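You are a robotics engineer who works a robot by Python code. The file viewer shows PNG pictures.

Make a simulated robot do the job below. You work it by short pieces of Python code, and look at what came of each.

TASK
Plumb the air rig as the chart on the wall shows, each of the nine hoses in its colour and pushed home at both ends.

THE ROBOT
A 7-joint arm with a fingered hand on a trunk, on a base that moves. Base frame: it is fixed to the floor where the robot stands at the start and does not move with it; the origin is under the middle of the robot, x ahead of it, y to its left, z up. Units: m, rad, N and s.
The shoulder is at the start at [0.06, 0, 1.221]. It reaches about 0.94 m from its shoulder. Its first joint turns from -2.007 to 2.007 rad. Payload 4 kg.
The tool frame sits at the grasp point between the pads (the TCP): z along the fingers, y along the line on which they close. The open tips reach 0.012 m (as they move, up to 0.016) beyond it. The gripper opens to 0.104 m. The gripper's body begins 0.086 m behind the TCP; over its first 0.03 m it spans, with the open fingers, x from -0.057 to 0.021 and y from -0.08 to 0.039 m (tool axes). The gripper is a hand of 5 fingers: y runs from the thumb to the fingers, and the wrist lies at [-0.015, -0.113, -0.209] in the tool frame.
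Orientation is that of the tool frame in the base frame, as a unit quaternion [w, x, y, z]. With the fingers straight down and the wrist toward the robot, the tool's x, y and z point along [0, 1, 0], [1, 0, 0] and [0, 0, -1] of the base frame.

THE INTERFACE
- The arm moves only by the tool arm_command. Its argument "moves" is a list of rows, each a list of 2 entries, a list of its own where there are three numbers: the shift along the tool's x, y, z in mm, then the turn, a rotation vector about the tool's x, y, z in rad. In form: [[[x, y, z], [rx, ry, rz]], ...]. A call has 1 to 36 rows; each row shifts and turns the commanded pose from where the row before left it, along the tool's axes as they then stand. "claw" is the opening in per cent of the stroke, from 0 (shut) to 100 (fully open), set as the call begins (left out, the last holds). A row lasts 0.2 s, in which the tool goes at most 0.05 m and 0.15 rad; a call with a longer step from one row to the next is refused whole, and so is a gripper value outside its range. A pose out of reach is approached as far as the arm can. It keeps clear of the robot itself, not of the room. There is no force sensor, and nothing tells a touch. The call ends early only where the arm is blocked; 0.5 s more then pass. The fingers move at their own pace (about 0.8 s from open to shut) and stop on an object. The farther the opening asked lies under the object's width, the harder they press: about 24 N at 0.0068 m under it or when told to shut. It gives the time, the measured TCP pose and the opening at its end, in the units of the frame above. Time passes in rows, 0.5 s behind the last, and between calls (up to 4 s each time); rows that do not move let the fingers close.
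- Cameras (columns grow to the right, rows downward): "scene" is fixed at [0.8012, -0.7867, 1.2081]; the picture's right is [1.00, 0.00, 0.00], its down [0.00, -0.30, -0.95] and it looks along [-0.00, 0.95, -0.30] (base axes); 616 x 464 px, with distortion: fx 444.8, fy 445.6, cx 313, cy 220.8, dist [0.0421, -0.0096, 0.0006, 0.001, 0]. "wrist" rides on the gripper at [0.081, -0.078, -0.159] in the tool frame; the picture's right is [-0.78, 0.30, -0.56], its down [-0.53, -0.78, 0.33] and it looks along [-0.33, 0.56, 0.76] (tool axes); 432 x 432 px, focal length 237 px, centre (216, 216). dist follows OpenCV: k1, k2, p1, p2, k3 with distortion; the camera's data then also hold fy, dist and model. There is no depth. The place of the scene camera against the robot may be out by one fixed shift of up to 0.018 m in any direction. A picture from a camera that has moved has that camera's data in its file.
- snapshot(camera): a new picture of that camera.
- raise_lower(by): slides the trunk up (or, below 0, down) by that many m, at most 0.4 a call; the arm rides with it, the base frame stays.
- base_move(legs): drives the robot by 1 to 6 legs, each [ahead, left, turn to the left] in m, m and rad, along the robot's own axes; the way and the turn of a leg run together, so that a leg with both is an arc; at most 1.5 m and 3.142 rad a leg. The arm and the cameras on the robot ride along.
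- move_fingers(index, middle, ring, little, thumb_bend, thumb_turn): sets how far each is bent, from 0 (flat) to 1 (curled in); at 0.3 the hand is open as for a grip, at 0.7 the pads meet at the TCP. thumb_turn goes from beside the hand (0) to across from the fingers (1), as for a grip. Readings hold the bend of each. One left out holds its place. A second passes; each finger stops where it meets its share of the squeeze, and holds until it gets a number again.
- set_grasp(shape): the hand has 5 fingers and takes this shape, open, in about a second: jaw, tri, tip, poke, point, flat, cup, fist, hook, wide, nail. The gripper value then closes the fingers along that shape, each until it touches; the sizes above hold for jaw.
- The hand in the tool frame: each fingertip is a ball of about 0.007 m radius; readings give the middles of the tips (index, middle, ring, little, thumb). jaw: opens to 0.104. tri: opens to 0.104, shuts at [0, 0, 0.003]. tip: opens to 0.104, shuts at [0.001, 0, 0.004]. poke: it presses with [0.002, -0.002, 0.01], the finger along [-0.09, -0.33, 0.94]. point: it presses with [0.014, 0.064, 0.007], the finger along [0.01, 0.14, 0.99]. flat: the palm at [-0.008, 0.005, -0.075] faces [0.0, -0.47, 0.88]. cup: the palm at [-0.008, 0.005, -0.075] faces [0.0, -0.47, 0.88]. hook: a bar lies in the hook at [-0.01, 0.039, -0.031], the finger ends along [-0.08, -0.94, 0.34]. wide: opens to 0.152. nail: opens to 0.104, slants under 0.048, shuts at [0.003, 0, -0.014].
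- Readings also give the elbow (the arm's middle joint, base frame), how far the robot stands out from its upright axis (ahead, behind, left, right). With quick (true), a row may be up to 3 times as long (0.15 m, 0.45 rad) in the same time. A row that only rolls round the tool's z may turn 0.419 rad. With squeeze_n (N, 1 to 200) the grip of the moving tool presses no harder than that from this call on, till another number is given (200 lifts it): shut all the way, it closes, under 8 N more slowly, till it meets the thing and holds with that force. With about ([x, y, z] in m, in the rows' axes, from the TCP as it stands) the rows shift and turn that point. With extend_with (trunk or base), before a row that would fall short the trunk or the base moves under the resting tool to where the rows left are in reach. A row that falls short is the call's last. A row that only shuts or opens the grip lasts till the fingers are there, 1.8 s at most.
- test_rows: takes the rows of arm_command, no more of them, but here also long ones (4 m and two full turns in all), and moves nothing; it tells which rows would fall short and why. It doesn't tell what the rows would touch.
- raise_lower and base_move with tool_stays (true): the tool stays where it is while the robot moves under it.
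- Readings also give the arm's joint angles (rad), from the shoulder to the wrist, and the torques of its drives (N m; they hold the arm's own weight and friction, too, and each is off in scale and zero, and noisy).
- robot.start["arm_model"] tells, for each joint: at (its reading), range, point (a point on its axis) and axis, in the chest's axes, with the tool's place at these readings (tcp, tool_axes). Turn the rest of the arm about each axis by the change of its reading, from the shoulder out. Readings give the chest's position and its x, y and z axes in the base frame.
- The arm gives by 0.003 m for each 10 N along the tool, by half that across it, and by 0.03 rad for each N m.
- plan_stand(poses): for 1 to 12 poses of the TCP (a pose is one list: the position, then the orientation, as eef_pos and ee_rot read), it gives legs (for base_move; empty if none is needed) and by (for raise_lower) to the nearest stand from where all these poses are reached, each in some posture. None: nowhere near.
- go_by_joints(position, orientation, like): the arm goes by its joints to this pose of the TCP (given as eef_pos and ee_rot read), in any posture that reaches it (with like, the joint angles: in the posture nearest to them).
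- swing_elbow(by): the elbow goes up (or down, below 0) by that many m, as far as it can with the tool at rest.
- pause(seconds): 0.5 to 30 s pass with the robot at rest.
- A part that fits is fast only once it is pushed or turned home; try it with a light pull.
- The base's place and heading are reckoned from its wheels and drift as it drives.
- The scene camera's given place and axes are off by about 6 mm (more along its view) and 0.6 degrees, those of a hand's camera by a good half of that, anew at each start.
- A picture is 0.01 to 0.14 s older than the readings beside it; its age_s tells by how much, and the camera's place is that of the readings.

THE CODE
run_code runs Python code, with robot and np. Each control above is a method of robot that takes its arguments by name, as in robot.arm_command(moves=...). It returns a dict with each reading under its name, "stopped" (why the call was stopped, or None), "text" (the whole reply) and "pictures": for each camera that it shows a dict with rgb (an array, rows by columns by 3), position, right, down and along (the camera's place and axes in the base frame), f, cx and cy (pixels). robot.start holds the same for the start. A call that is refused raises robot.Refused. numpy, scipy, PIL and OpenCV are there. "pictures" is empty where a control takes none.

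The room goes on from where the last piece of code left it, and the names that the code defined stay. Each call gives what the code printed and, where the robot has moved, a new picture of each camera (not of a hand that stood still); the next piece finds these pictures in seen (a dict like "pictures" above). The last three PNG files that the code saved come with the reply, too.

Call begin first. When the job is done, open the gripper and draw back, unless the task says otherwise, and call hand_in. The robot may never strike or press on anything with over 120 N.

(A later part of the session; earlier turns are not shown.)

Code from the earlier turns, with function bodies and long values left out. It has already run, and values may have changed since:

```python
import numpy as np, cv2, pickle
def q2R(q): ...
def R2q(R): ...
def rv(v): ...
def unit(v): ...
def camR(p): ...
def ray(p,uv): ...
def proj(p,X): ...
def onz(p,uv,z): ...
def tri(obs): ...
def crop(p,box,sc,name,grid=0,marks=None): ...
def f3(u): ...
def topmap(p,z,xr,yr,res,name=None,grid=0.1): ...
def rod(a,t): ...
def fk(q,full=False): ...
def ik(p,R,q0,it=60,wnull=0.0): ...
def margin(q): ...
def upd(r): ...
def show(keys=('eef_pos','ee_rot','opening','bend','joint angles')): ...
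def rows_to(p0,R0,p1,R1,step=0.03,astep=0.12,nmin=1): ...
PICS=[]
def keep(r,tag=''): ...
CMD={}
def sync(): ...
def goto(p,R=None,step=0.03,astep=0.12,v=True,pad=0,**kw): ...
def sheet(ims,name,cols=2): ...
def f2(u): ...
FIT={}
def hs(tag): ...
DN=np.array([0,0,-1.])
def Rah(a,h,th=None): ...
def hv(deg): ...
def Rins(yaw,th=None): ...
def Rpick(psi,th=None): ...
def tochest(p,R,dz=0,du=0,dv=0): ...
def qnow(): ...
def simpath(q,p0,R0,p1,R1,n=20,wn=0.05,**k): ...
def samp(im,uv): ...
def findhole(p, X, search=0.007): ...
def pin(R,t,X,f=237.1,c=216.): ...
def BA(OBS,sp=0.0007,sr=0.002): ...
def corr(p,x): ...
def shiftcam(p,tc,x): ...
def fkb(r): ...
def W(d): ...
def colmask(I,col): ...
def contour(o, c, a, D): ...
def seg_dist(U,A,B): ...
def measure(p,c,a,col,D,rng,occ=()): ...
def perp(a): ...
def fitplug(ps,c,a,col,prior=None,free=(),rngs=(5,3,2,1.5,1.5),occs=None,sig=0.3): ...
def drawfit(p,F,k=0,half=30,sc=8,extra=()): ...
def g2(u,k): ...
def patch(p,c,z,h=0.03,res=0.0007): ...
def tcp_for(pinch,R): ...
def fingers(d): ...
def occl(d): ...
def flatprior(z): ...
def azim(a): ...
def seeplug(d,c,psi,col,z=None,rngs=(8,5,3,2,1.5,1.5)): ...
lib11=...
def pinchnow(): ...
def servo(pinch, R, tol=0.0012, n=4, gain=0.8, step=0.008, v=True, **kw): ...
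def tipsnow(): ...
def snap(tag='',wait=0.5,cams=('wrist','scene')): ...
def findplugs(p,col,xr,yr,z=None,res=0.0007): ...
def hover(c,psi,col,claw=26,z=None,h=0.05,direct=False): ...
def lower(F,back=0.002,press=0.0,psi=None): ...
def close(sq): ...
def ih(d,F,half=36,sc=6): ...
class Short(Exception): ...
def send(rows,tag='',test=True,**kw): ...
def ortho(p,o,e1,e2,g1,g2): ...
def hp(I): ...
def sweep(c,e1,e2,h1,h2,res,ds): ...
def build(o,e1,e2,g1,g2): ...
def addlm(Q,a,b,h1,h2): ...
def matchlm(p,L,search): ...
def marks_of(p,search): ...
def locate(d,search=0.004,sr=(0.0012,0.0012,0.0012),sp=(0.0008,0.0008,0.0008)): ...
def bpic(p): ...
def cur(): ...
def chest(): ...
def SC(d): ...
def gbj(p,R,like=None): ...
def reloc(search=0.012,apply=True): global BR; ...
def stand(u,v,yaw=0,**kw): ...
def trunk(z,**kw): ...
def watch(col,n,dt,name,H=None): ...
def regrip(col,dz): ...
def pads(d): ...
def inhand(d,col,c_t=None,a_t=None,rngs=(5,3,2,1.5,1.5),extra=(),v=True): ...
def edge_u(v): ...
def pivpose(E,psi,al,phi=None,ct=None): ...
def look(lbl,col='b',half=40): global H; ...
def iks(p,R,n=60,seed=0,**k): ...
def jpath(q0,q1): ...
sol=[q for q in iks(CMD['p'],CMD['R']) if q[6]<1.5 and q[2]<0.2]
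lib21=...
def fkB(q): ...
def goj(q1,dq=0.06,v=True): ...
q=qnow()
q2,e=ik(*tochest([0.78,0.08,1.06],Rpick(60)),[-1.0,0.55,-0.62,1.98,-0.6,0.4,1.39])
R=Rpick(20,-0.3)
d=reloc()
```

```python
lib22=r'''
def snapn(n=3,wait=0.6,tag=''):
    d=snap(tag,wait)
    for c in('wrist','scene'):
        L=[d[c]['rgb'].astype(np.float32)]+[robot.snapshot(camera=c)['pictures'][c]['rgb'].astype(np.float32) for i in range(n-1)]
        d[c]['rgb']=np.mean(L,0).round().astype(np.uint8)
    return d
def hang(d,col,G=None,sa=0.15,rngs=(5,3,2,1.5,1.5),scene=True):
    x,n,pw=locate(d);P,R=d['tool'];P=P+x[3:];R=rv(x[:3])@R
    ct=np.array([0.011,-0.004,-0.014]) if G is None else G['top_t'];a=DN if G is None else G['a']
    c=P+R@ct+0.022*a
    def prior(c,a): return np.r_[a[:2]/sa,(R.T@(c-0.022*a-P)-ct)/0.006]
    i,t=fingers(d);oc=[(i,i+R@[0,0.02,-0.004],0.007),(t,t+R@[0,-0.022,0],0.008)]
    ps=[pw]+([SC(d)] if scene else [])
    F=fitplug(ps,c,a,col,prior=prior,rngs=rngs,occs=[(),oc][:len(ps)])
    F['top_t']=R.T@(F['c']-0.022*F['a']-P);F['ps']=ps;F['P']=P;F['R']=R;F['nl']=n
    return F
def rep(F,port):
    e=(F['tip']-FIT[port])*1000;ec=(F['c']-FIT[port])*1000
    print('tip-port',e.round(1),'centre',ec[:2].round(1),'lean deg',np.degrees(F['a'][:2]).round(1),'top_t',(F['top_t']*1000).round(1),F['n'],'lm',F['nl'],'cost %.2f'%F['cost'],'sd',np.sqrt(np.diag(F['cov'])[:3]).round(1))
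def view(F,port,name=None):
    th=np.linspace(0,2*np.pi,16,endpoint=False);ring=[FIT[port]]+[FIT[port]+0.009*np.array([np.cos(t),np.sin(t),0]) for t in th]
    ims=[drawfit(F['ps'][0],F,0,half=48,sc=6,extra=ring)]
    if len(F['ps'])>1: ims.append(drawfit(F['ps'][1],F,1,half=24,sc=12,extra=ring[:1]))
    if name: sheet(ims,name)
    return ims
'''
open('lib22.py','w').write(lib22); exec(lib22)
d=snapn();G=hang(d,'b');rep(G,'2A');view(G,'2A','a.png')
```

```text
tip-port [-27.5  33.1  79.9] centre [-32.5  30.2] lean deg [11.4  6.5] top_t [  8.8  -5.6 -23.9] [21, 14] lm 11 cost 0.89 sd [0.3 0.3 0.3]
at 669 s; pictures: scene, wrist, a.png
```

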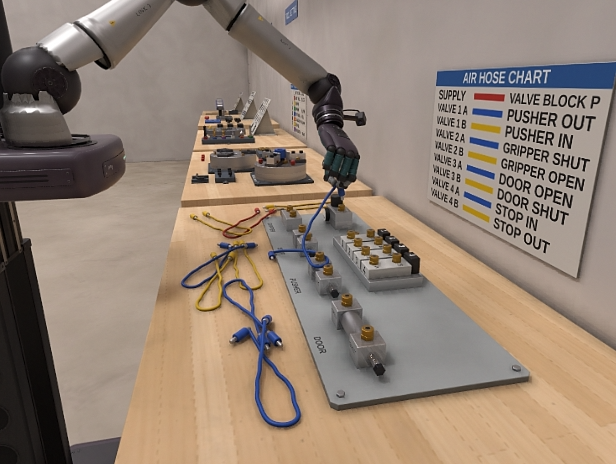

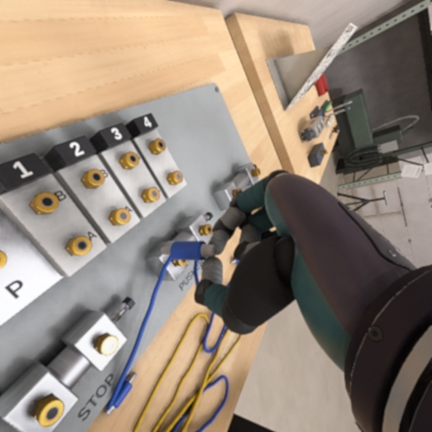

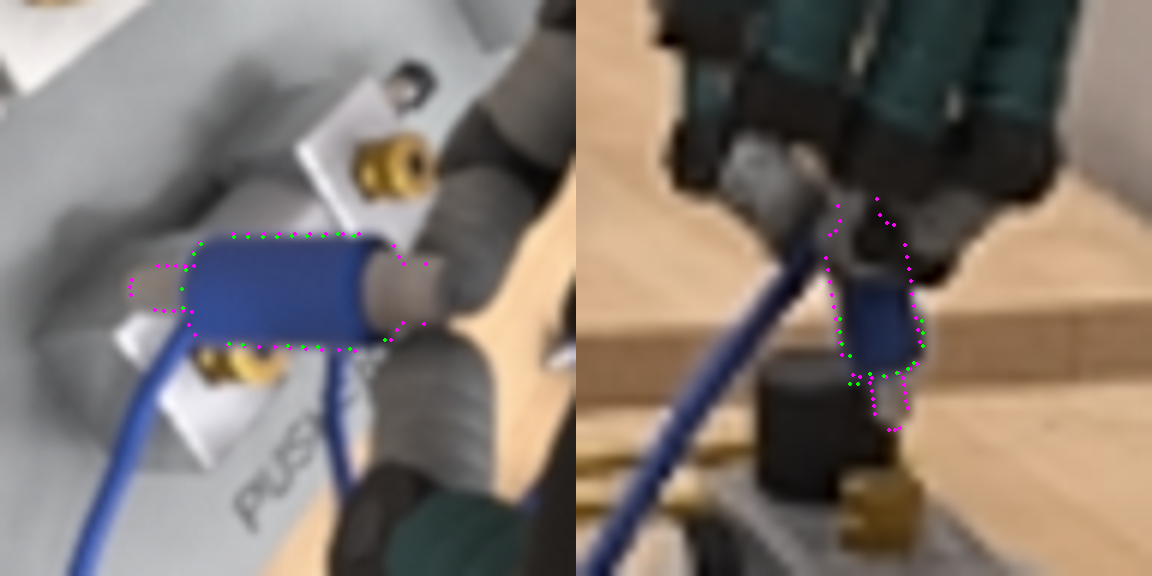

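```python
def aim(G,port,h,R=None,step=0.006,astep=0.04,gain=1.0,v=False):
    # move so that the plug's top comes plumb over the port with the tip h above it
    R=CMD['R'] if R is None else R
    top=G['c']-0.022*G['a'];want=FIT[port]+[0,0,h+0.0472]
    tt=G['top_t'];p=CMD['p']+CMD['R']@tt+gain*(want-top)-R@tt
    goto(p,R,step=step,astep=astep,v=v)
aim(G,'2A',0.018,Rpick(20,-0.6),v=True)
d=snapn();G=hang(d,'b',G);rep(G,'2A');view(G,'2A','a.png')
```

```text
goto [ 0.8889 -0.07    0.9449] err [-0.  -0.9 -0.6] [-0.001 -0.003 -0.004] q [-0.35  1.32 -0.37  0.85 -0.39  1.44  1.34] open 0.0002
tip-port [-0.4 -1.6 19.6] centre [-0.1 -0.3] lean deg [-0.5 -3.2] top_t [  9.2  -5.4 -23.8] [26, 17] lm 10 cost 0.46 sd [0.2 0.3 0.2]
at 673 s; pictures: scene, wrist, a.png
```

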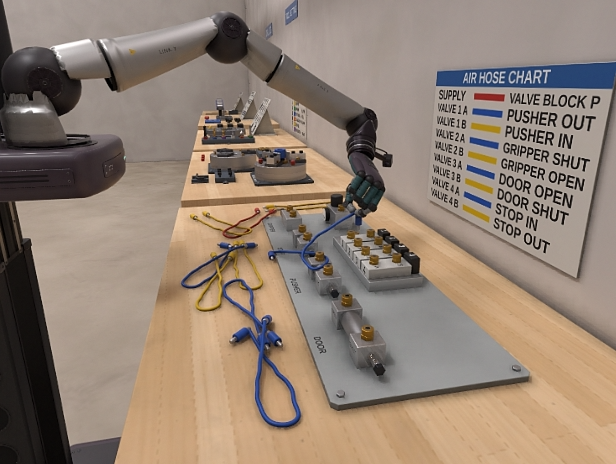

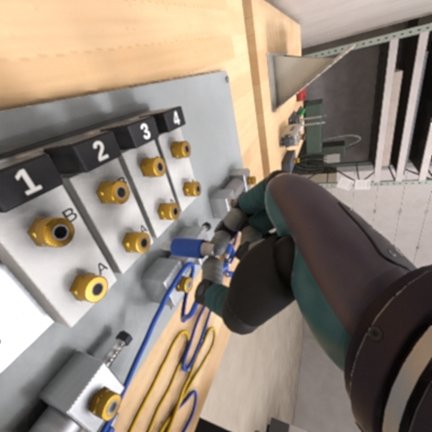

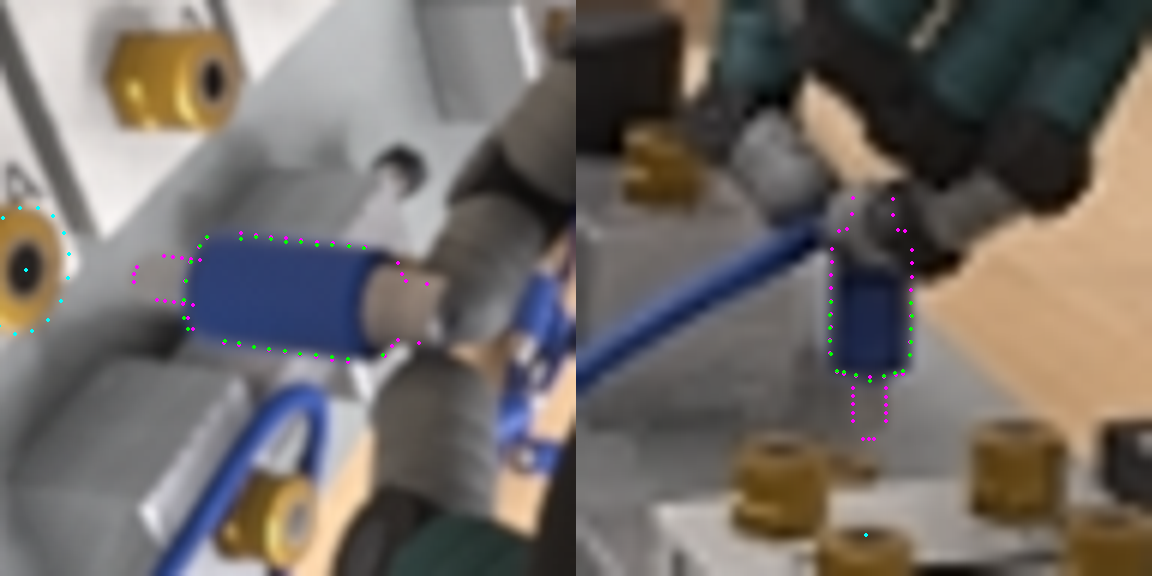

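```python
def nudge(G,port,h,gain=0.8):
    e=FIT[port]+[0,0,h]-G['tip'];goto(CMD['p']+e*[gain,gain,1],step=0.004,v=False)
ims=[]
for k in range(4):
    nudge(G,'2A',0.003);d=snapn();G=hang(d,'b',G);rep(G,'2A')
    if np.linalg.norm((G['tip']-FIT['2A'])[:2])<0.0008: break
ims+=view(G,'2A')
for k in range(2):
    goto(CMD['p']+[0,0,-0.004],step=0.002,v=False);d=snapn();G=hang(d,'b',G);rep(G,'2A');ims+=view(G,'2A')
sheet(ims,'a.png',2)
```

```text
tip-port [4.8 6.1 4.6] centre [0.7 0.9] lean deg [ 9.2 11.8] top_t [  5.1  -1.7 -20.5] [26, 17] lm 8 cost 0.90 sd [0.2 0.3 0.3]
tip-port [-1.3 -2.1  2.5] centre [-3.2 -4.2] lean deg [4.3 4.8] top_t [  6.5  -3.2 -22.4] [25, 16] lm 8 cost 0.75 sd [0.2 0.3 0.3]
tip-port [-2.7 -3.9  2.7] centre [-1.7 -1.8] lean deg [-2.3 -4.6] top_t [  9.9  -5.9 -24.4] [26, 18] lm 8 cost 0.87 sd [0.2 0.3 0.3]
tip-port [2.6 5.  3.7] centre [-0.1  1.5] lean deg [6.2 8.1] top_t [  5.9  -2.6 -21.8] [25, 16] lm 9 cost 0.60 sd [0.2 0.3 0.3]
tip-port [ 2.1  5.7 -0.6] centre [0.4 1.8] lean deg [3.8 8.7] top_t [  5.9  -2.9 -22.8] [26, 17] lm 7 cost 0.60 sd [0.2 0.3 0.2]
tip-port [ 2.1  5.4 -0.8] centre [0.2 2.1] lean deg [4.2 7.4] top_t [  4.7  -3.2 -24.8] [25, 15] lm 9 cost 0.49 sd [0.2 0.3 0.2]
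at 683 s; pictures: scene, wrist, a.png
```

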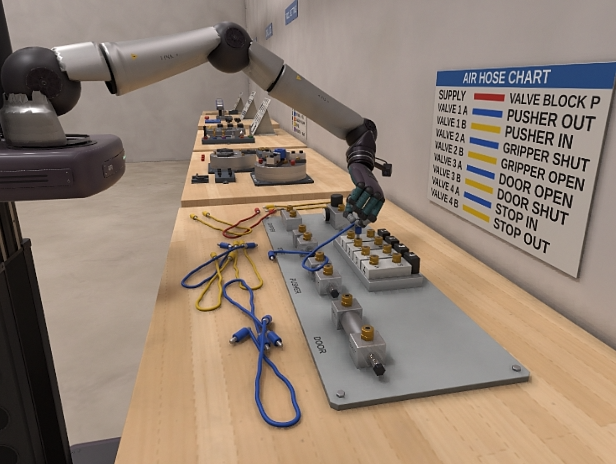

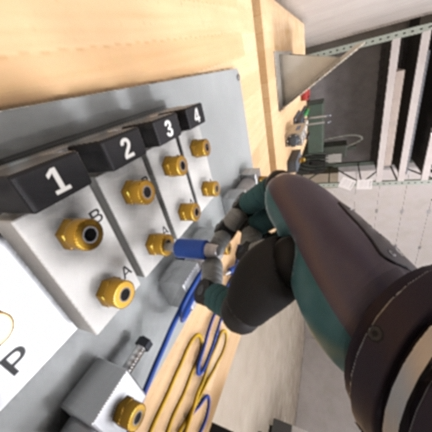

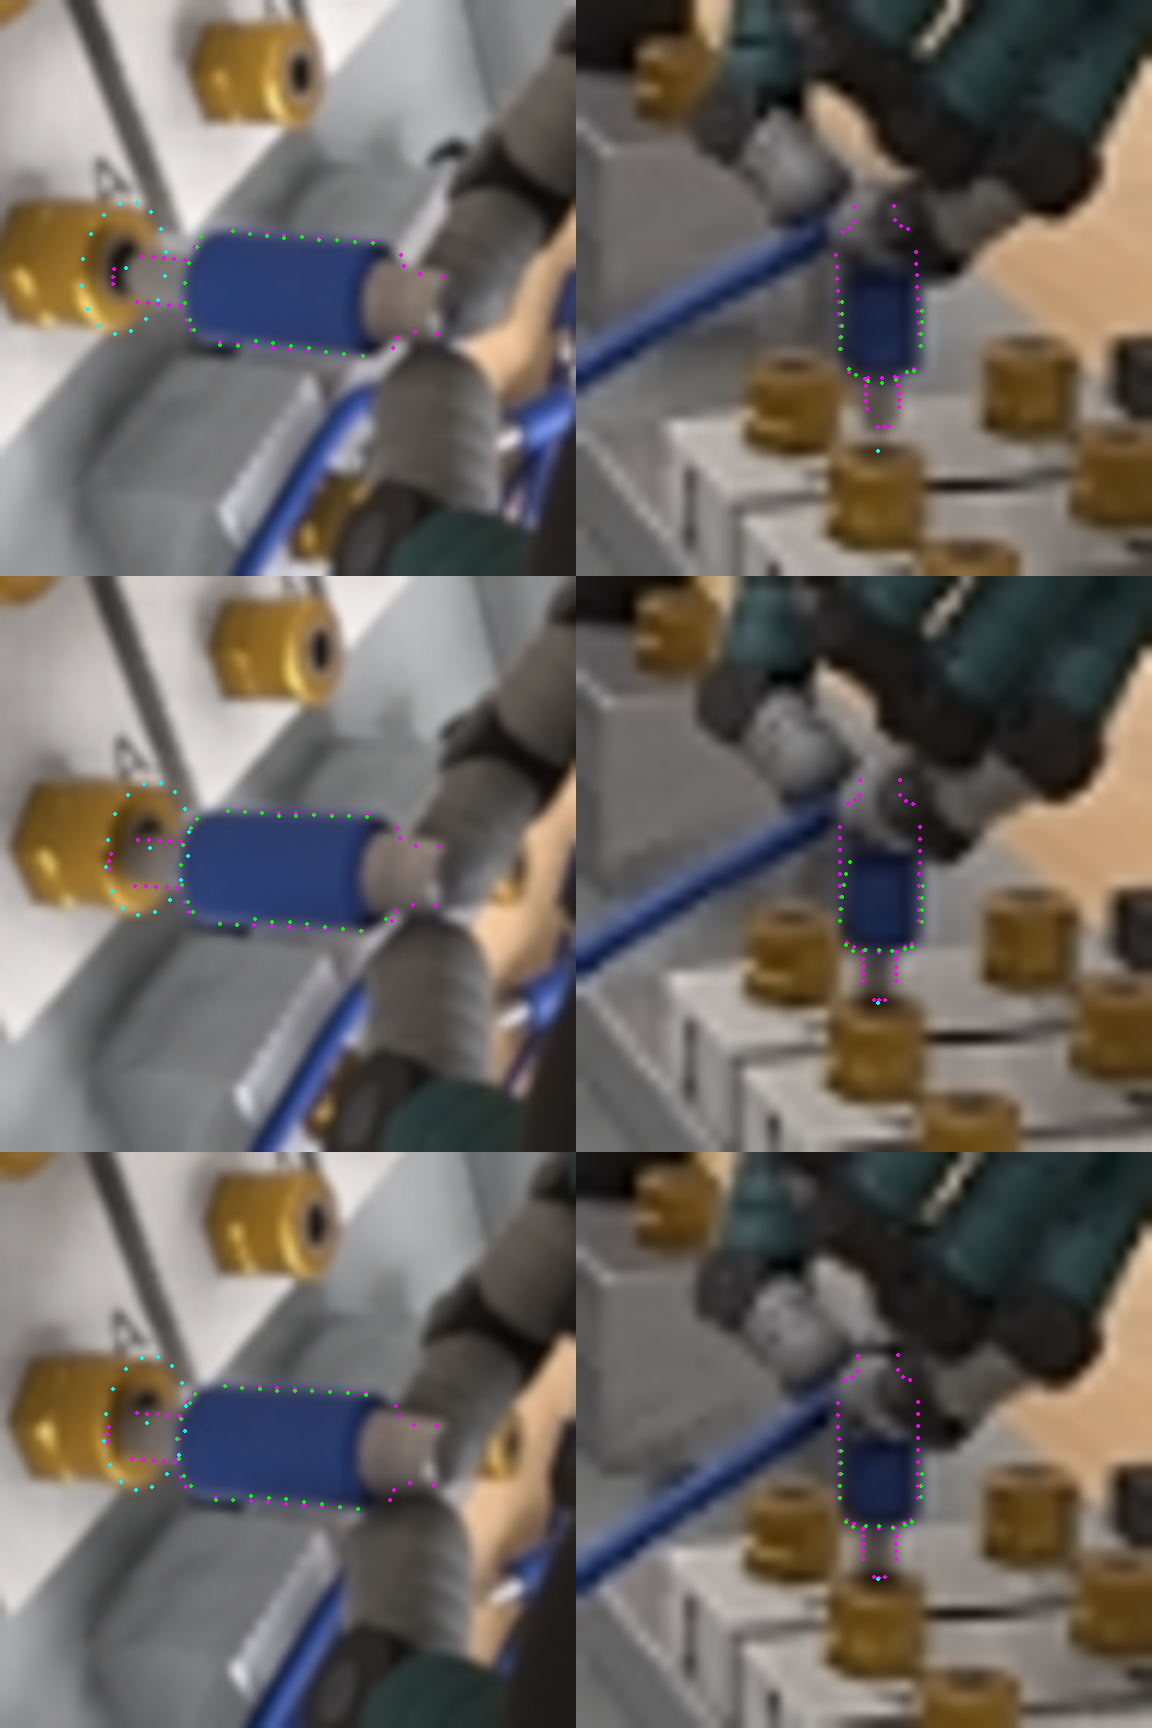

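```python
lib11=lib11.replace("""    facing=ca>D['hs']+D['lt']
""","""    if -ca>D['hs']+0.15*np.linalg.norm(w):
        for t in(-.6,-.3,0,.3,.6):
            n=np.cos(t)*e1+np.sin(t)*e2;P.append(c-a*D['hs']+D['rb']*n);N.append(-a-0.7*n*abs(ca)/np.linalg.norm(w));K.append(5)
    facing=ca>D['hs']+D['lt']
""").replace("if K[i]<2:","if K[i] in(0,1,5):").replace("*[1,0.8,0,0,0][K[i]]","*[1,0.8,0.6*(rng<1.6),0.4*(rng<1.6),0,0.8][K[i]]").replace("lf=0.01)","lf=0.01,rb=0.005)")
open('lib11.py','w').write(lib11); exec(lib11)
dl=d;goto(CMD['p']+[0,0,0.011],step=0.003,v=False);dh=snapn()
# dimensions from the frames so far
for x in PICS[-9:]:
    if x['tag']=='reloc': continue
    F=hang(x,'b',G);F=fitplug(F['ps'],F['c'],F['a'],'b',free=('rb','rt','lt'),rngs=(2,1.5,1.5));print((F['tip']-FIT['2A']).round(4)*1000,np.degrees(F['a'][:2]).round(1),{k:round(v*1000,1) for k,v in F['D'].items() if k in('rb','rt','lt')},F['n'],round(F['cost'],2))
G=hang(dh,'b',G);rep(G,'2A');view(G,'2A','a.png')
```

```text
[-24.8  37.7  80.7] [17.6 16.7] {'rt': np.float64(3.1), 'lt': np.float64(13.9), 'rb': np.float64(8.5)} [36, 35] 0.51
[ 2.1  2.5 20.1] [5.8 6.7] {'rt': np.float64(3.0), 'lt': np.float64(12.9), 'rb': np.float64(7.7)} [38, 39] 0.38
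[2.7 3.3 5.4] [4.9 6.3] {'rt': np.float64(3.6), 'lt': np.float64(11.7), 'rb': np.float64(7.3)} [42, 37] 0.62
[-0.6 -1.6  2.8] [6.4 6.8] {'rt': np.float64(3.0), 'lt': np.float64(12.7), 'rb': np.float64(8.7)} [40, 38] 0.67
[0.5 1.9 5.1] [6.1 9. ] {'rt': np.float64(3.7), 'lt': np.float64(11.3), 'rb': np.float64(9.8)} [42, 38] 0.58
[1.7 3.7 4.6] [3.9 5.2] {'rt': np.float64(3.5), 'lt': np.float64(11.9), 'rb': np.float64(6.8)} [42, 40] 0.45
[2.6 6.  0.6] [ 5.3 10.3] {'rt': np.float64(3.5), 'lt': np.float64(11.8), 'rb': np.float64(9.5)} [39, 37] 0.52
[3.1 6.5 0.5] [ 7.3 11.1] {'rt': np.float64(3.6), 'lt': np.float64(11.9), 'rb': np.float64(11.2)} [37, 34] 0.38
[3.5 6.2 4.8] [7.1 9.9] {'rt': np.float64(3.4), 'lt': np.float64(14.9), 'rb': np.float64(8.4)} [44, 37] 0.48
tip-port [1.7 3.2 6.1] centre [0.3 1.5] lean deg [3.2 3.9] top_t [  7.3  -3.9 -24.1] [43, 31] lm 9 cost 0.40 sd [0.2 0.2 0.2]
at 685 s; pictures: scene, wrist, a.png
```

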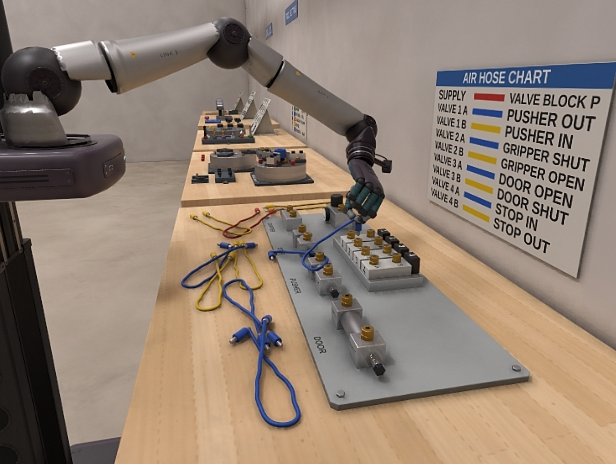

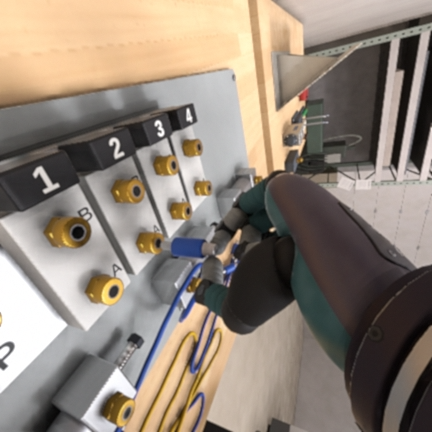

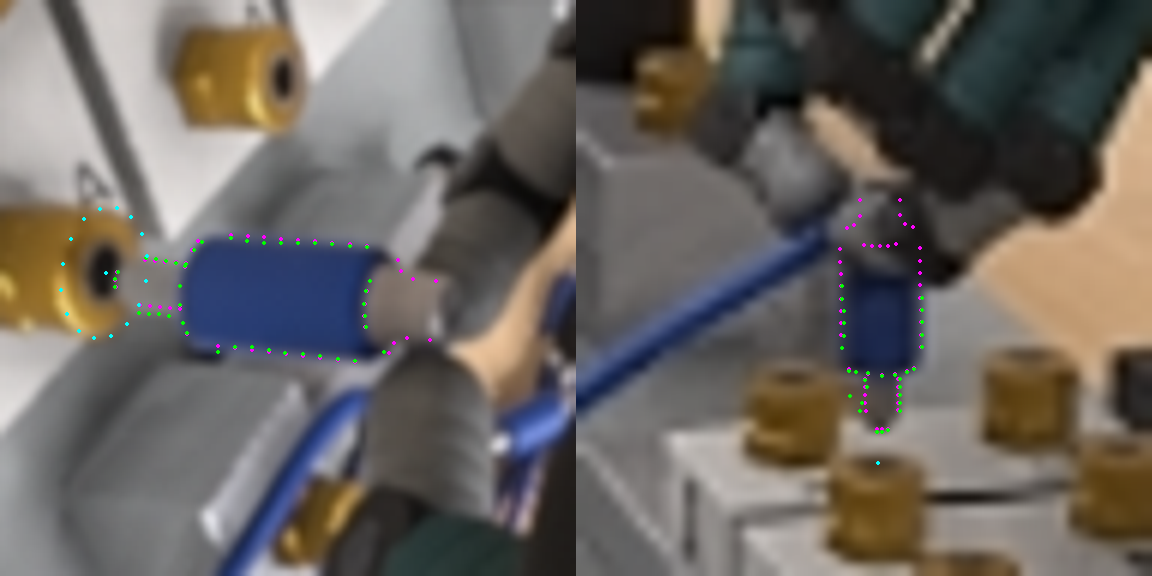

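```python
import glob, os
fs=sorted(glob.glob('lib*.py'),key=os.path.getmtime)
print([(f,os.path.getsize(f)) for f in fs])
open('all_libs.txt','w').write(''.join('##### %s\n%s\n'%(f,open(f).read()) for f in fs))
print(len(open('all_libs.txt').read().splitlines()))
```

```text
[('lib.py', 2242), ('lib2.py', 1053), ('lib3.py', 1370), ('lib4.py', 311), ('lib5.py', 1841), ('lib6.py', 1312), ('lib7.py', 840), ('lib8.py', 1622), ('lib9.py', 1021), ('lib10.py', 433), ('lib12.py', 882), ('lib13.py', 599), ('lib14.py', 919), ('lib15.py', 1425), ('lib16.py', 1339), ('lib17.py', 657), ('lib18.py', 3841), ('lib19.py', 1090), ('lib20.py', 603), ('lib21.py', 450), ('lib22.py', 1533), ('lib11.py', 5260)]
639
at 685 s; pictures: none, as the robot has not moved
```

View /workdir/runs/start0/all_libs.txt

```text
     1	##### lib.py
     2	
     3	import numpy as np, cv2, pickle
     4	from PIL import Image, ImageDraw
     5	from scipy.spatial.transform import Rotation as Rot
     6	def q2R(q): return Rot.from_quat([q[1],q[2],q[3],q[0]]).as_matrix()
     7	def R2q(R):
     8	    x,y,z,w=Rot.from_matrix(R).as_quat(); return [float(w),float(x),float(y),float(z)]
     9	def rv(v): return Rot.from_rotvec(np.array(v,float)).as_matrix()
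    10	def unit(v):
    11	    v=np.array(v,float); return v/np.linalg.norm(v)
    12	def camR(p): return np.array([p['right'],p['down'],p['along']]).T
    13	def ray(p,uv):
    14	    K=np.array([[p['f'],0,p['cx']],[0,p.get('fy',p['f']),p['cy']],[0,0,1.]])
    15	    d=np.array(p['dist']) if 'dist' in p else np.zeros(5)
    16	    n=cv2.undistortPoints(np.array([[uv]],float),K,d)[0,0]
    17	    return np.array(p['position']), unit(camR(p)@np.array([n[0],n[1],1]))
    18	def proj(p,X):
    19	    X=np.atleast_2d(np.array(X,float))
    20	    c=(X-np.array(p['position']))@camR(p)
    21	    K=np.array([[p['f'],0,p['cx']],[0,p.get('fy',p['f']),p['cy']],[0,0,1.]])
    22	    d=np.array(p['dist']) if 'dist' in p else np.zeros(5)
    23	    u=cv2.projectPoints(c,np.zeros(3),np.zeros(3),K,d)[0][:,0]
    24	    return u[0] if len(u)==1 else u
    25	def onz(p,uv,z):
    26	    o,d=ray(p,uv); return o+d*(z-o[2])/d[2]
    27	def tri(obs):
    28	    A=np.zeros((3,3));b=np.zeros(3);rs=[]
    29	    for p,uv in obs:
    30	        o,d=ray(p,uv);M=np.eye(3)-np.outer(d,d);A+=M;b+=M@o;rs.append((o,M))
    31	    X=np.linalg.solve(A,b)
    32	    return X,[round(float(np.linalg.norm(M@(X-o))*1000),1) for o,M in rs]
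    33	def crop(p,box,sc,name,grid=0,marks=None):
    34	    im=p['rgb'] if isinstance(p,dict) else p
    35	    x0,y0,x1,y1=[int(round(b)) for b in box]
    36	    I=Image.fromarray(im).crop((x0,y0,x1,y1)).resize(((x1-x0)*sc,(y1-y0)*sc),Image.BICUBIC)
    37	    D=ImageDraw.Draw(I)
    38	    if grid:
    39	        for x in range((x0//grid+1)*grid,x1,grid):
    40	            X=(x-x0+.5)*sc; D.line([X,0,X,8],fill=(255,0,255)); D.text((X+2,8),str(x),fill=(255,0,255))
    41	        for y in range((y0//grid+1)*grid,y1,grid):
    42	            Y=(y-y0+.5)*sc; D.line([0,Y,8,Y],fill=(255,0,255)); D.text((10,Y-5),str(y),fill=(255,0,255))
    43	    if marks is not None:
    44	        for m in marks:
    45	            X=(m[0]-x0+.5)*sc;Y=(m[1]-y0+.5)*sc
    46	            col=m[2] if len(m)>2 else (0,255,0)
    47	            D.line([X-4,Y,X+4,Y],fill=col);D.line([X,Y-4,X,Y+4],fill=col)
    48	    if name: I.save(name)
    49	    return I
    50	
    51	##### lib2.py
    52	
    53	def topmap(p,z,xr,yr,res,name=None,grid=0.1):
    54	    xs=np.arange(xr[1],xr[0],-res); ys=np.arange(yr[1],yr[0],-res)
    55	    X,Y=np.meshgrid(xs,ys,indexing='ij')
    56	    P=np.stack([X.ravel(),Y.ravel(),np.full(X.size,z)],1)
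    57	    u=proj(p,P).reshape(X.shape+(2,)).astype(np.float32)
    58	    dep=((P-np.array(p['position']))@np.array(p['along'])).reshape(X.shape)
    59	    u[dep<0.01]=-10
    60	    im=cv2.remap(p['rgb'],u[...,0],u[...,1],cv2.INTER_CUBIC)
    61	    I=Image.fromarray(im);D=ImageDraw.Draw(I)
    62	    if grid:
    63	        for x in np.arange(np.ceil(xr[0]/grid)*grid,xr[1],grid):
    64	            r=(xr[1]-x)/res; D.line([0,r,10,r],fill=(255,0,255)); D.text((12,r-5),'%.2f'%x,fill=(255,0,255))
    65	            for y in np.arange(np.ceil(yr[0]/grid)*grid,yr[1],grid):
    66	                c=(yr[1]-y)/res; D.line([c-2,r,c+2,r],fill=(255,0,255));D.line([c,r-2,c,r+2],fill=(255,0,255))
    67	        for y in np.arange(np.ceil(yr[0]/grid)*grid,yr[1],grid):
    68	            c=(yr[1]-y)/res; D.line([c,0,c,10],fill=(255,0,255)); D.text((c+2,12),'%.2f'%y,fill=(255,0,255))
    69	    if name: I.save(name)
    70	    return I
    71	
    72	##### lib3.py
    73	
    74	from scipy.optimize import least_squares
    75	AM=robot.start['arm_model']
    76	AT=np.array(AM['at']);PT=np.array(AM['point']);AX=np.array([unit(a) for a in AM['axis']]);RG=np.array(AM['range'])
    77	TCP0=np.array(AM['tcp']);U_,_,V_=np.linalg.svd(np.array(AM['tool_axes']).T);TR0=U_@V_
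    78	def rod(a,t):
    79	    K=np.array([[0,-a[2],a[1]],[a[2],0,-a[0]],[-a[1],a[0],0]]);return np.eye(3)+np.sin(t)*K+(1-np.cos(t))*K@K
    80	def fk(q,full=False):
    81	    R=np.eye(3);t=np.zeros(3);ps=[];ax=[]
    82	    for i in range(7):
    83	        ps.append(R@PT[i]+t);ax.append(R@AX[i])
    84	        Ri=rod(AX[i],q[i]-AT[i]);ti=PT[i]-Ri@PT[i]
    85	        t=R@ti+t;R=R@Ri
    86	    if full: return R@TCP0+t,R@TR0,np.array(ps),np.array(ax)
    87	    return R@TCP0+t,R@TR0
    88	def ik(p,R,q0,it=60,wnull=0.0):
    89	    q=np.array(q0,float)
    90	    for k in range(it):
    91	        P,RR,ps,ax=fk(q,True)
    92	        e=np.r_[p-P,0.3*Rot.from_matrix(R@RR.T).as_rotvec()]
    93	        if np.linalg.norm(e)<2e-4 and (wnull==0 or k>25): break
    94	        J=np.vstack([np.cross(ax,P-ps).T,0.3*ax.T])
    95	        Ji=J.T@np.linalg.inv(J@J.T+1e-4*np.eye(6))
    96	        dq=Ji@e
    97	        if wnull and k<it-10:
    98	            m=(q-RG.mean(1))/((RG[:,1]-RG[:,0])/2)
    99	            dq+=-(np.eye(7)-Ji@J)@(wnull*m**5)
   100	        n=np.abs(dq).max()
[640 lines total]
```

View /workdir/runs/start0/all_libs.txt

```text
   250	##### lib9.py
   251	
   252	def corr(p,x):
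   253	    q=dict(p);R=camR(p);q['position']=p['position']+R@x[3:6];R=R@rv(x[:3])
   254	    q['right'],q['down'],q['along']=R.T;return q
   255	def shiftcam(p,tc,x):
   256	    q=dict(p);Rn=rv(x[:3]);q['position']=tc+Rn@(p['position']-tc)+x[3:]
   257	    q['right'],q['down'],q['along']=(Rn@camR(p)).T;return q
   258	def locate(d,minel=0.35,skip=()):
   259	    p=corr(d['wrist'],HE);tc=d['tool'][0];o=[]
   260	    for n in NAMES:
   261	        if n in skip: continue
   262	        h=findhole(p,FIT[n],0.004)
   263	        if h and h[1]>0.7 and h[2]>0.3 and abs(unit(FIT[n]-p['position'])[2])>minel: o.append((FIT[n],h[0]))
   264	    if not o: return np.zeros(6),0,p
   265	    X=np.array([a for a,b in o]);U=np.array([b for a,b in o])
   266	    f=lambda x:np.r_[((proj(shiftcam(p,tc,x),X)-U)/0.15).ravel(),x[:3]/0.001,x[3:]/0.0007]
   267	    x=least_squares(f,np.zeros(6),x_scale=0.001,loss='soft_l1',f_scale=2).x
   268	    return x,len(o),shiftcam(p,tc,x)
   269	def fkb(r):
   270	    P,R=fk(np.array(r['joint angles']));c=BR.T@np.array(r['chest position']);CR=BR.T@np.array(r['chest axes']).T
   271	    return c+CR@P,CR@R
   272	
   273	##### lib10.py
   274	
   275	def gbj(p,R,like=None):
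   276	    k={} if like is None else {'like':[float(a) for a in like]}
   277	    r=upd(robot.go_by_joints(position=(BR@np.array(p)).tolist(),orientation=R2q(BR@R),**k))
   278	    CMD['p'],CMD['R']=np.array(p,float),R
   279	    e=err(CMD['p'],R);print('gbj',np.array(p),'err',e[0].round(1),e[1].round(3),'q',np.round(r['joint angles'],2))
   280	    if r.get('stopped') or np.linalg.norm(e[0])>8: sync()
   281	def W(d): return corr(d['wrist'],HE)
   282	
   283	##### lib12.py
   284	
   285	ZT=0.822
   286	PIN=np.array([0.0006,-0.0003,0.0036])   # pinch centre in the tool frame
   287	def tcp_for(pinch,R): return np.array(pinch)-R@PIN
   288	def fingers(d):
   289	    P,R=d['tool'];t=np.array(d['r']['fingertips']);return P+R@t[0],P+R@t[4]
   290	def occl(d):
   291	    P,R=d['tool'];i,t=fingers(d)
   292	    return [(i,i+R@np.array([0.003,0.012,-0.018]),0.0075),(t,t+R@np.array([0.002,-0.012,-0.02]),0.009),(t+R@np.array([0.002,-0.012,-0.02]),t+R@np.array([0.006,-0.022,-0.045]),0.01)]
   293	def flatprior(z):
   294	    return lambda c,a: np.array([(c[2]-z)/0.0007,a[2]/0.05])
   295	def azim(a): return np.degrees(np.arctan2(a[1],a[0]))
   296	def seeplug(d,c,psi,col,z=None,rngs=(8,5,3,2,1.5,1.5)):
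   297	    z=ZT+0.0074 if z is None else z
   298	    F=fitplug([W(d)],[c[0],c[1],z],hv(psi),col,prior=flatprior(z),rngs=rngs,occs=[occl(d)[1:]])
   299	    print('plug',F['c'],'psi %.1f'%azim(F['a']),'az %.2f'%F['a'][2],F['n'],'cost %.2f'%F['cost']);return F
   300	
   301	##### lib13.py
   302	
   303	def pinchnow():
   304	    P,R=cur();return P+R@PIN
   305	def servo(pinch,R,tol=0.0012,n=4,gain=0.8,step=0.008,v=True,**kw):
   306	    # bring the measured pinch point to the place by nudging the commanded pose
   307	    tgt=tcp_for(pinch,R)
   308	    goto(tgt,R,step=step,v=False,**kw)
   309	    for i in range(n):
   310	        e=tgt-cur()[0]
   311	        if np.linalg.norm(e)<tol: break
   312	        goto(CMD['p']+gain*e,R,v=False)
   313	    e=err(tgt,R)
   314	    if v: print('servo',np.array(pinch),'err',e[0].round(1),e[1].round(3),'tries',i,'open',ST['r']['opening'])
   315	def tipsnow():
   316	    P,R=cur();t=np.array(ST['r']['fingertips']);return P+R@t[0],P+R@t[4]
   317	
   318	##### lib14.py
   319	
   320	def inhand(d,col,c_t=None,a_t=None,yprior=True,rngs=(5,3,2,1.5,1.5),extra=()):
   321	    P,R=d['tool'];t=np.array(d['r']['fingertips']);mid=(t[0]+t[4])/2
   322	    c_t=mid if c_t is None else c_t;a_t=np.array([np.cos(TH),0,np.sin(TH)]) if a_t is None else a_t
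   323	    def prior(c,a):
   324	        ct=R.T@(c-P);at=R.T@a;q=ct+at*np.dot(mid-ct,at);h=unit(np.cross(at,[0,1,0]))
   325	        return np.array([(q-mid)[1]/0.001,np.dot(q-mid,h)/0.002,at[1]/0.1,np.dot(at,np.cross(a_t,[0,1,0]))/0.3])
   326	    F=fitplug([W(d)]+list(extra),P+R@c_t,R@a_t,col,prior=prior,rngs=rngs,occs=[occl(d)[1:]]+[occl(d)]*len(extra))
   327	    F['ct']=R.T@(F['c']-P);F['at']=R.T@F['a'];at=F['at'];h=unit(np.cross(at,[0,1,0]));o=F['ct']-mid
   328	    print('inhand: along %.1f side %.1f y %.1f | theta %.1f ay %.1f'%(np.dot(o,at)*1e3,np.dot(o,h)*1e3,o[1]*1e3,np.degrees(np.arctan2(at[2],at[0])),np.degrees(np.arcsin(at[1]))),F['n'],'cost %.2f'%F['cost'],'tips',t[0],t[4])
   329	    return F
   330	
   331	##### lib15.py
   332	
   333	def snap(tag='',wait=0.5,cams=('wrist','scene')):
   334	    if wait: upd(robot.pause(seconds=wait))
   335	    d={}
   336	    for c in cams:
   337	        r=robot.snapshot(camera=c);d[c]=bpic(r['pictures'][c])
   338	    d['r']={k:v for k,v in ST['r'].items() if k not in('pictures','text')};d['tag']=tag;d['tool']=cur();d['cmd']=(CMD['p'].copy(),CMD['R'].copy())
   339	    if 'wrist' in d:
   340	        R=Rot.from_matrix(camR(d['wrist'])@MR.T).as_matrix();d['tool']=(d['wrist']['position']-R@MT,R)
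   341	    PICS.append(d);return d
   342	def findplugs(p,col,xr,yr,z=None,res=0.0007):
   343	    z=ZT+0.0074 if z is None else z
   344	    I=np.array(topmap(p,z,xr,yr,res,grid=0));M=(colmask(I,col)>0.5).astype(np.uint8)
   345	    k=int(0.0105/res)|1;O=cv2.morphologyEx(M,cv2.MORPH_OPEN,cv2.getStructuringElement(cv2.MORPH_ELLIPSE,(k,k)))
   346	    n,L,st,ce=cv2.connectedComponentsWithStats(O);out=[]
   347	    for i in range(1,n):
   348	        A=st[i,4]*res*res*1e6
   349	        if A<170 or A>900: continue
   350	        yy,xx=np.nonzero(L==i);w,V=np.linalg.eigh(np.cov(np.array([yy,xx])));a=V[:,1]
   351	        sc=[]
   352	        for sg in(1,-1):
   353	            q=np.array([ce[i][::-1]+sg*a*s_/res+np.array([-a[1],a[0]])*t/res for s_ in(0.024,0.028,0.032) for t in(-0.004,-0.002,0,0.002,0.004)])
   354	            sc.append(ndi.map_coordinates(M.astype(float),q.T,order=1).mean())
   355	        if sc[0]>sc[1]: a=-a
   356	        out.append((np.array([xr[1]-ce[i][1]*res,yr[1]-ce[i][0]*res,z]),np.degrees(np.arctan2(-a[1],-a[0])),round(A)))
   357	    return out
   358	
   359	##### lib16.py
   360	
   361	def hover(c,psi,col,claw=26,z=None,h=0.05,direct=False):
   362	    z=ZT+0.0074 if z is None else z
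   363	    c=np.array([c[0],c[1],z]);R=Rpick(psi)
   364	    if not direct: goto(tcp_for(c-0.03*hv(psi)+[0,0,0.12],R),R,claw=claw,v=False)
   365	    goto(tcp_for(c-0.035*hv(psi)+[0,0,h],R),R,step=0.02,claw=claw)
   366	    d=snap('hover');F=seeplug(d,c,psi,col,z);F['d']=d;F['col']=col;F['z']=z
   367	    return F
   368	def lower(F,back=0.002,press=0.0,psi=None):
   369	    c=F['c'].copy();c[2]=F['z'];psi=azim(F['a']) if psi is None else psi;R=Rpick(psi);g=c-back*hv(psi)
   370	    goto(tcp_for(g+[0,0,0.03],R),R,step=0.015,v=False)
   371	    servo(g+[0,0,0.008],R,tol=0.0015,n=2)
   372	    d=snap('low');F2=seeplug(d,c,psi,F['col'],F['z'],rngs=(4,3,2,1.5))
   373	    if F2['n'][0]>=12 and np.linalg.norm(F2['c']-c)<0.005: c[:2]=F2['c'][:2]
   374	    else: print('low fit not used')
   375	    g=c-back*hv(psi);P,RR=d['tool'];e=g+[0,0,0.008]-(P+RR@PIN)
   376	    p=CMD['p']+0.6*e*[1,1,0];p[2]=tcp_for(g,R)[2]-press+0.5*(CMD['p'][2]-P[2])
   377	    goto(p,R,step=0.003,v=False);i,t=tipsnow();print('tips z',round(i[2]-ZT,4),round(t[2]-ZT,4),'mid-g',(((i+t)/2-g)*1000).round(1))
   378	    F2['d']=d;F2['col']=F['col'];return F2
   379	def close(sq):
   380	    send([Z]*8,claw=0,squeeze_n=sq);print('closed',ST['r']['opening'],ST['r']['fingertips'][0],ST['r']['fingertips'][4])
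   381	def ih(d,F,half=36,sc=6): return drawfit(W(d),F,half=half,sc=sc,extra=fingers(d))
   382	
   383	##### lib17.py
   384	
   385	class Short(Exception): pass
   386	def send(rows,tag='',test=True,**kw):
   387	    for i in range(0,len(rows),36):
   388	        ch=rows[i:i+36];big=sum(np.linalg.norm(a)+200*np.linalg.norm(b) for a,b in ch)>15
   389	        if test and big:
   390	            t=robot.test_rows(moves=ch)['text']
   391	            if 'every row is in reach' not in t: raise Short(t)
   392	        r=upd(robot.arm_command(moves=ch,**kw))
   393	        for s_,w in ch:
   394	            CMD['p']=CMD['p']+CMD['R']@np.array(s_)/1000;CMD['R']=CMD['R']@rv(w)
   395	        e=err(CMD['p'],CMD['R'])
   396	        if r.get('stopped') or np.linalg.norm(e[0])>15 or np.linalg.norm(e[1])>0.06:
   397	            sync();raise Short(r['text'])
   398	    return r
   399	
   400	##### lib18.py
   401	
   402	def matchlm(p,L,search):
   403	    X=L['X'];r=X-p['position'];dep=np.dot(r,p['along'])
   404	    if dep<0.04 or abs(np.dot(unit(r),np.cross(L['e1'],L['e2'])))<0.25: return None
   405	    u=proj(p,X)
   406	    if not((u>5).all() and (u<427).all()): return None
   407	    s_=int(search/L['res']);g1=np.arange(-L['m']-s_,L['m']+s_+1)*L['res'];g2=np.arange(-L['n']-s_,L['n']+s_+1)*L['res']
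   408	    I,ok=ortho(p,X,L['e1'],L['e2'],g1,g2)
   409	    if not ok[s_:-s_,s_:-s_].all(): return None
   410	    b=max(0.6,0.6*dep/p['f']/L['res'])
   411	    f=lambda A,bb:(ndi.gaussian_filter(A,bb)-ndi.gaussian_filter(A,8)).astype(np.float32)
   412	    C=cv2.matchTemplate(f(I,0.8),f(L['T'],b),cv2.TM_CCOEFF_NORMED);i,j=np.unravel_index(C.argmax(),C.shape)
   413	    if min(i,j)==0 or max(i,j)==2*s_ or C[i,j]<0.75: return None
   414	    di=0.5*(C[i-1,j]-C[i+1,j])/(C[i-1,j]-2*C[i,j]+C[i+1,j]);dj=0.5*(C[i,j-1]-C[i,j+1])/(C[i,j-1]-2*C[i,j]+C[i,j+1])
   415	    return proj(p,X+L['res']*((i+di-s_)*L['e1']+(j+dj-s_)*L['e2']))
   416	USED=set()
   417	def marks_of(p,search):
   418	    o=[]
   419	    for L in LM:
   420	        u=matchlm(p,L,search*(2 if L['res']>0.0008 else 1))
   421	        if u is not None: o.append((L['X'],u,0.3))
   422	    for n in NAMES:
   423	        if n in USED: continue
   424	        h=findhole(p,FIT[n],search)
   425	        if h and h[1]>0.75 and h[2]>0.35 and abs(unit(FIT[n]-p['position'])[2])>0.35: o.append((FIT[n],h[0],0.2))
   426	    return o
   427	def locate(d,search=0.004,sr=(0.0012,0.0012,0.0012),sp=(0.0008,0.0008,0.0008)):
   428	    p0=corr(d['wrist'],HE);tc=d['tool'][0];x=np.zeros(6);p=p0
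   429	    for s_ in([search,0.004] if search>0.004 else [search]):
   430	        o=marks_of(p,s_)
   431	        if not o: return x,0,p
   432	        X=np.array([a[0] for a in o]);U=np.array([a[1] for a in o]);S=np.array([a[2] for a in o])[:,None]
   433	        def f(x):
   434	            e=(proj(shiftcam(p0,tc,x),X)-U).reshape(-1,2)/S;n=np.linalg.norm(e,axis=1,keepdims=True)+1e-9
   435	            return np.r_[(e*np.sqrt(4*np.log1p(n**2/4))/n).ravel(),x[:3]/sr,x[3:]/sp]
   436	        x=least_squares(f,x,x_scale=0.001).x;p=shiftcam(p0,tc,x)
   437	    d['res']=np.linalg.norm((proj(p,X)-U).reshape(-1,2),axis=1)
   438	    return x,len(o),p
   439	FR={'t':np.zeros(3)}
   440	def bpic(p):
   441	    q=dict(p)
   442	    for k in('position','right','down','along'): q[k]=BR.T@np.array(p[k],float)
   443	    q['position']=q['position']+FR['t'];return q
   444	def cur():
   445	    r=ST['r'];return BR.T@np.array(r['eef_pos'],float)+FR['t'],BR.T@q2R(r['ee_rot'])
   446	def chest():
   447	    r=ST['r'];return BR.T@np.array(r['chest position'])+FR['t'],BR.T@np.array(r['chest axes']).T
   448	def SC(d):
   449	    q=dict(Sc);q['rgb']=d['scene']['rgb'];return q
   450	def gbj(p,R,like=None):
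   451	    k={} if like is None else {'like':[float(a) for a in like]}
   452	    r=upd(robot.go_by_joints(position=(BR@(np.array(p)-FR['t'])).tolist(),orientation=R2q(BR@R),**k))
   453	    CMD['p'],CMD['R']=np.array(p,float),R
   454	    e=err(CMD['p'],R);print('gbj',np.array(p),'err',e[0].round(1),e[1].round(3),'q',np.round(r['joint angles'],2))
   455	    if r.get('stopped') or np.linalg.norm(e[0])>8: sync()
   456	def reloc(search=0.012,apply=True):
   457	    global BR
   458	    d=snap('reloc');x,n,p=locate(d,search,sr=(0.0012,0.0012,0.02),sp=(0.02,0.02,0.001))
   459	    print('reloc',(x*1000).round(1),n,'res',np.median(d['res']).round(2) if n else None)
   460	    if apply and n>=4:
   461	        tc=d['tool'][0];Q=rv([0,0,x[2]]);t=np.array([x[3],x[4],0]);f=lambda P:tc+Q@(P-tc)+t
   462	        FR['t']=f(FR['t']);BR=BR@Q.T;CMD['p']=f(CMD['p']);CMD['R']=Q@CMD['R']
   463	    return d
   464	def stand(u,v,yaw=0,**kw):
   465	    c,CR=chest();h=np.arctan2(CR[1,0],CR[0,0]);dl=rv([0,0,-h])@np.array([u-c[0],v-c[1],0]);legs=[[float(dl[0]),float(dl[1]),0.]]
   466	    if abs(np.radians(yaw)-h)>0.03: legs.append([0,0,float(np.radians(yaw)-h)])
   467	    upd(robot.base_move(legs=legs,**kw));upd(robot.pause(seconds=0.5));sync();print('stand',chest()[0],'tool',cur()[0])
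   468	def trunk(z,**kw):
   469	    upd(robot.raise_lower(by=float(z-chest()[0][2]),**kw));upd(robot.pause(seconds=0.5));sync();print('trunk',chest()[0],'tool',cur()[0])
   470	
[640 lines total]
```

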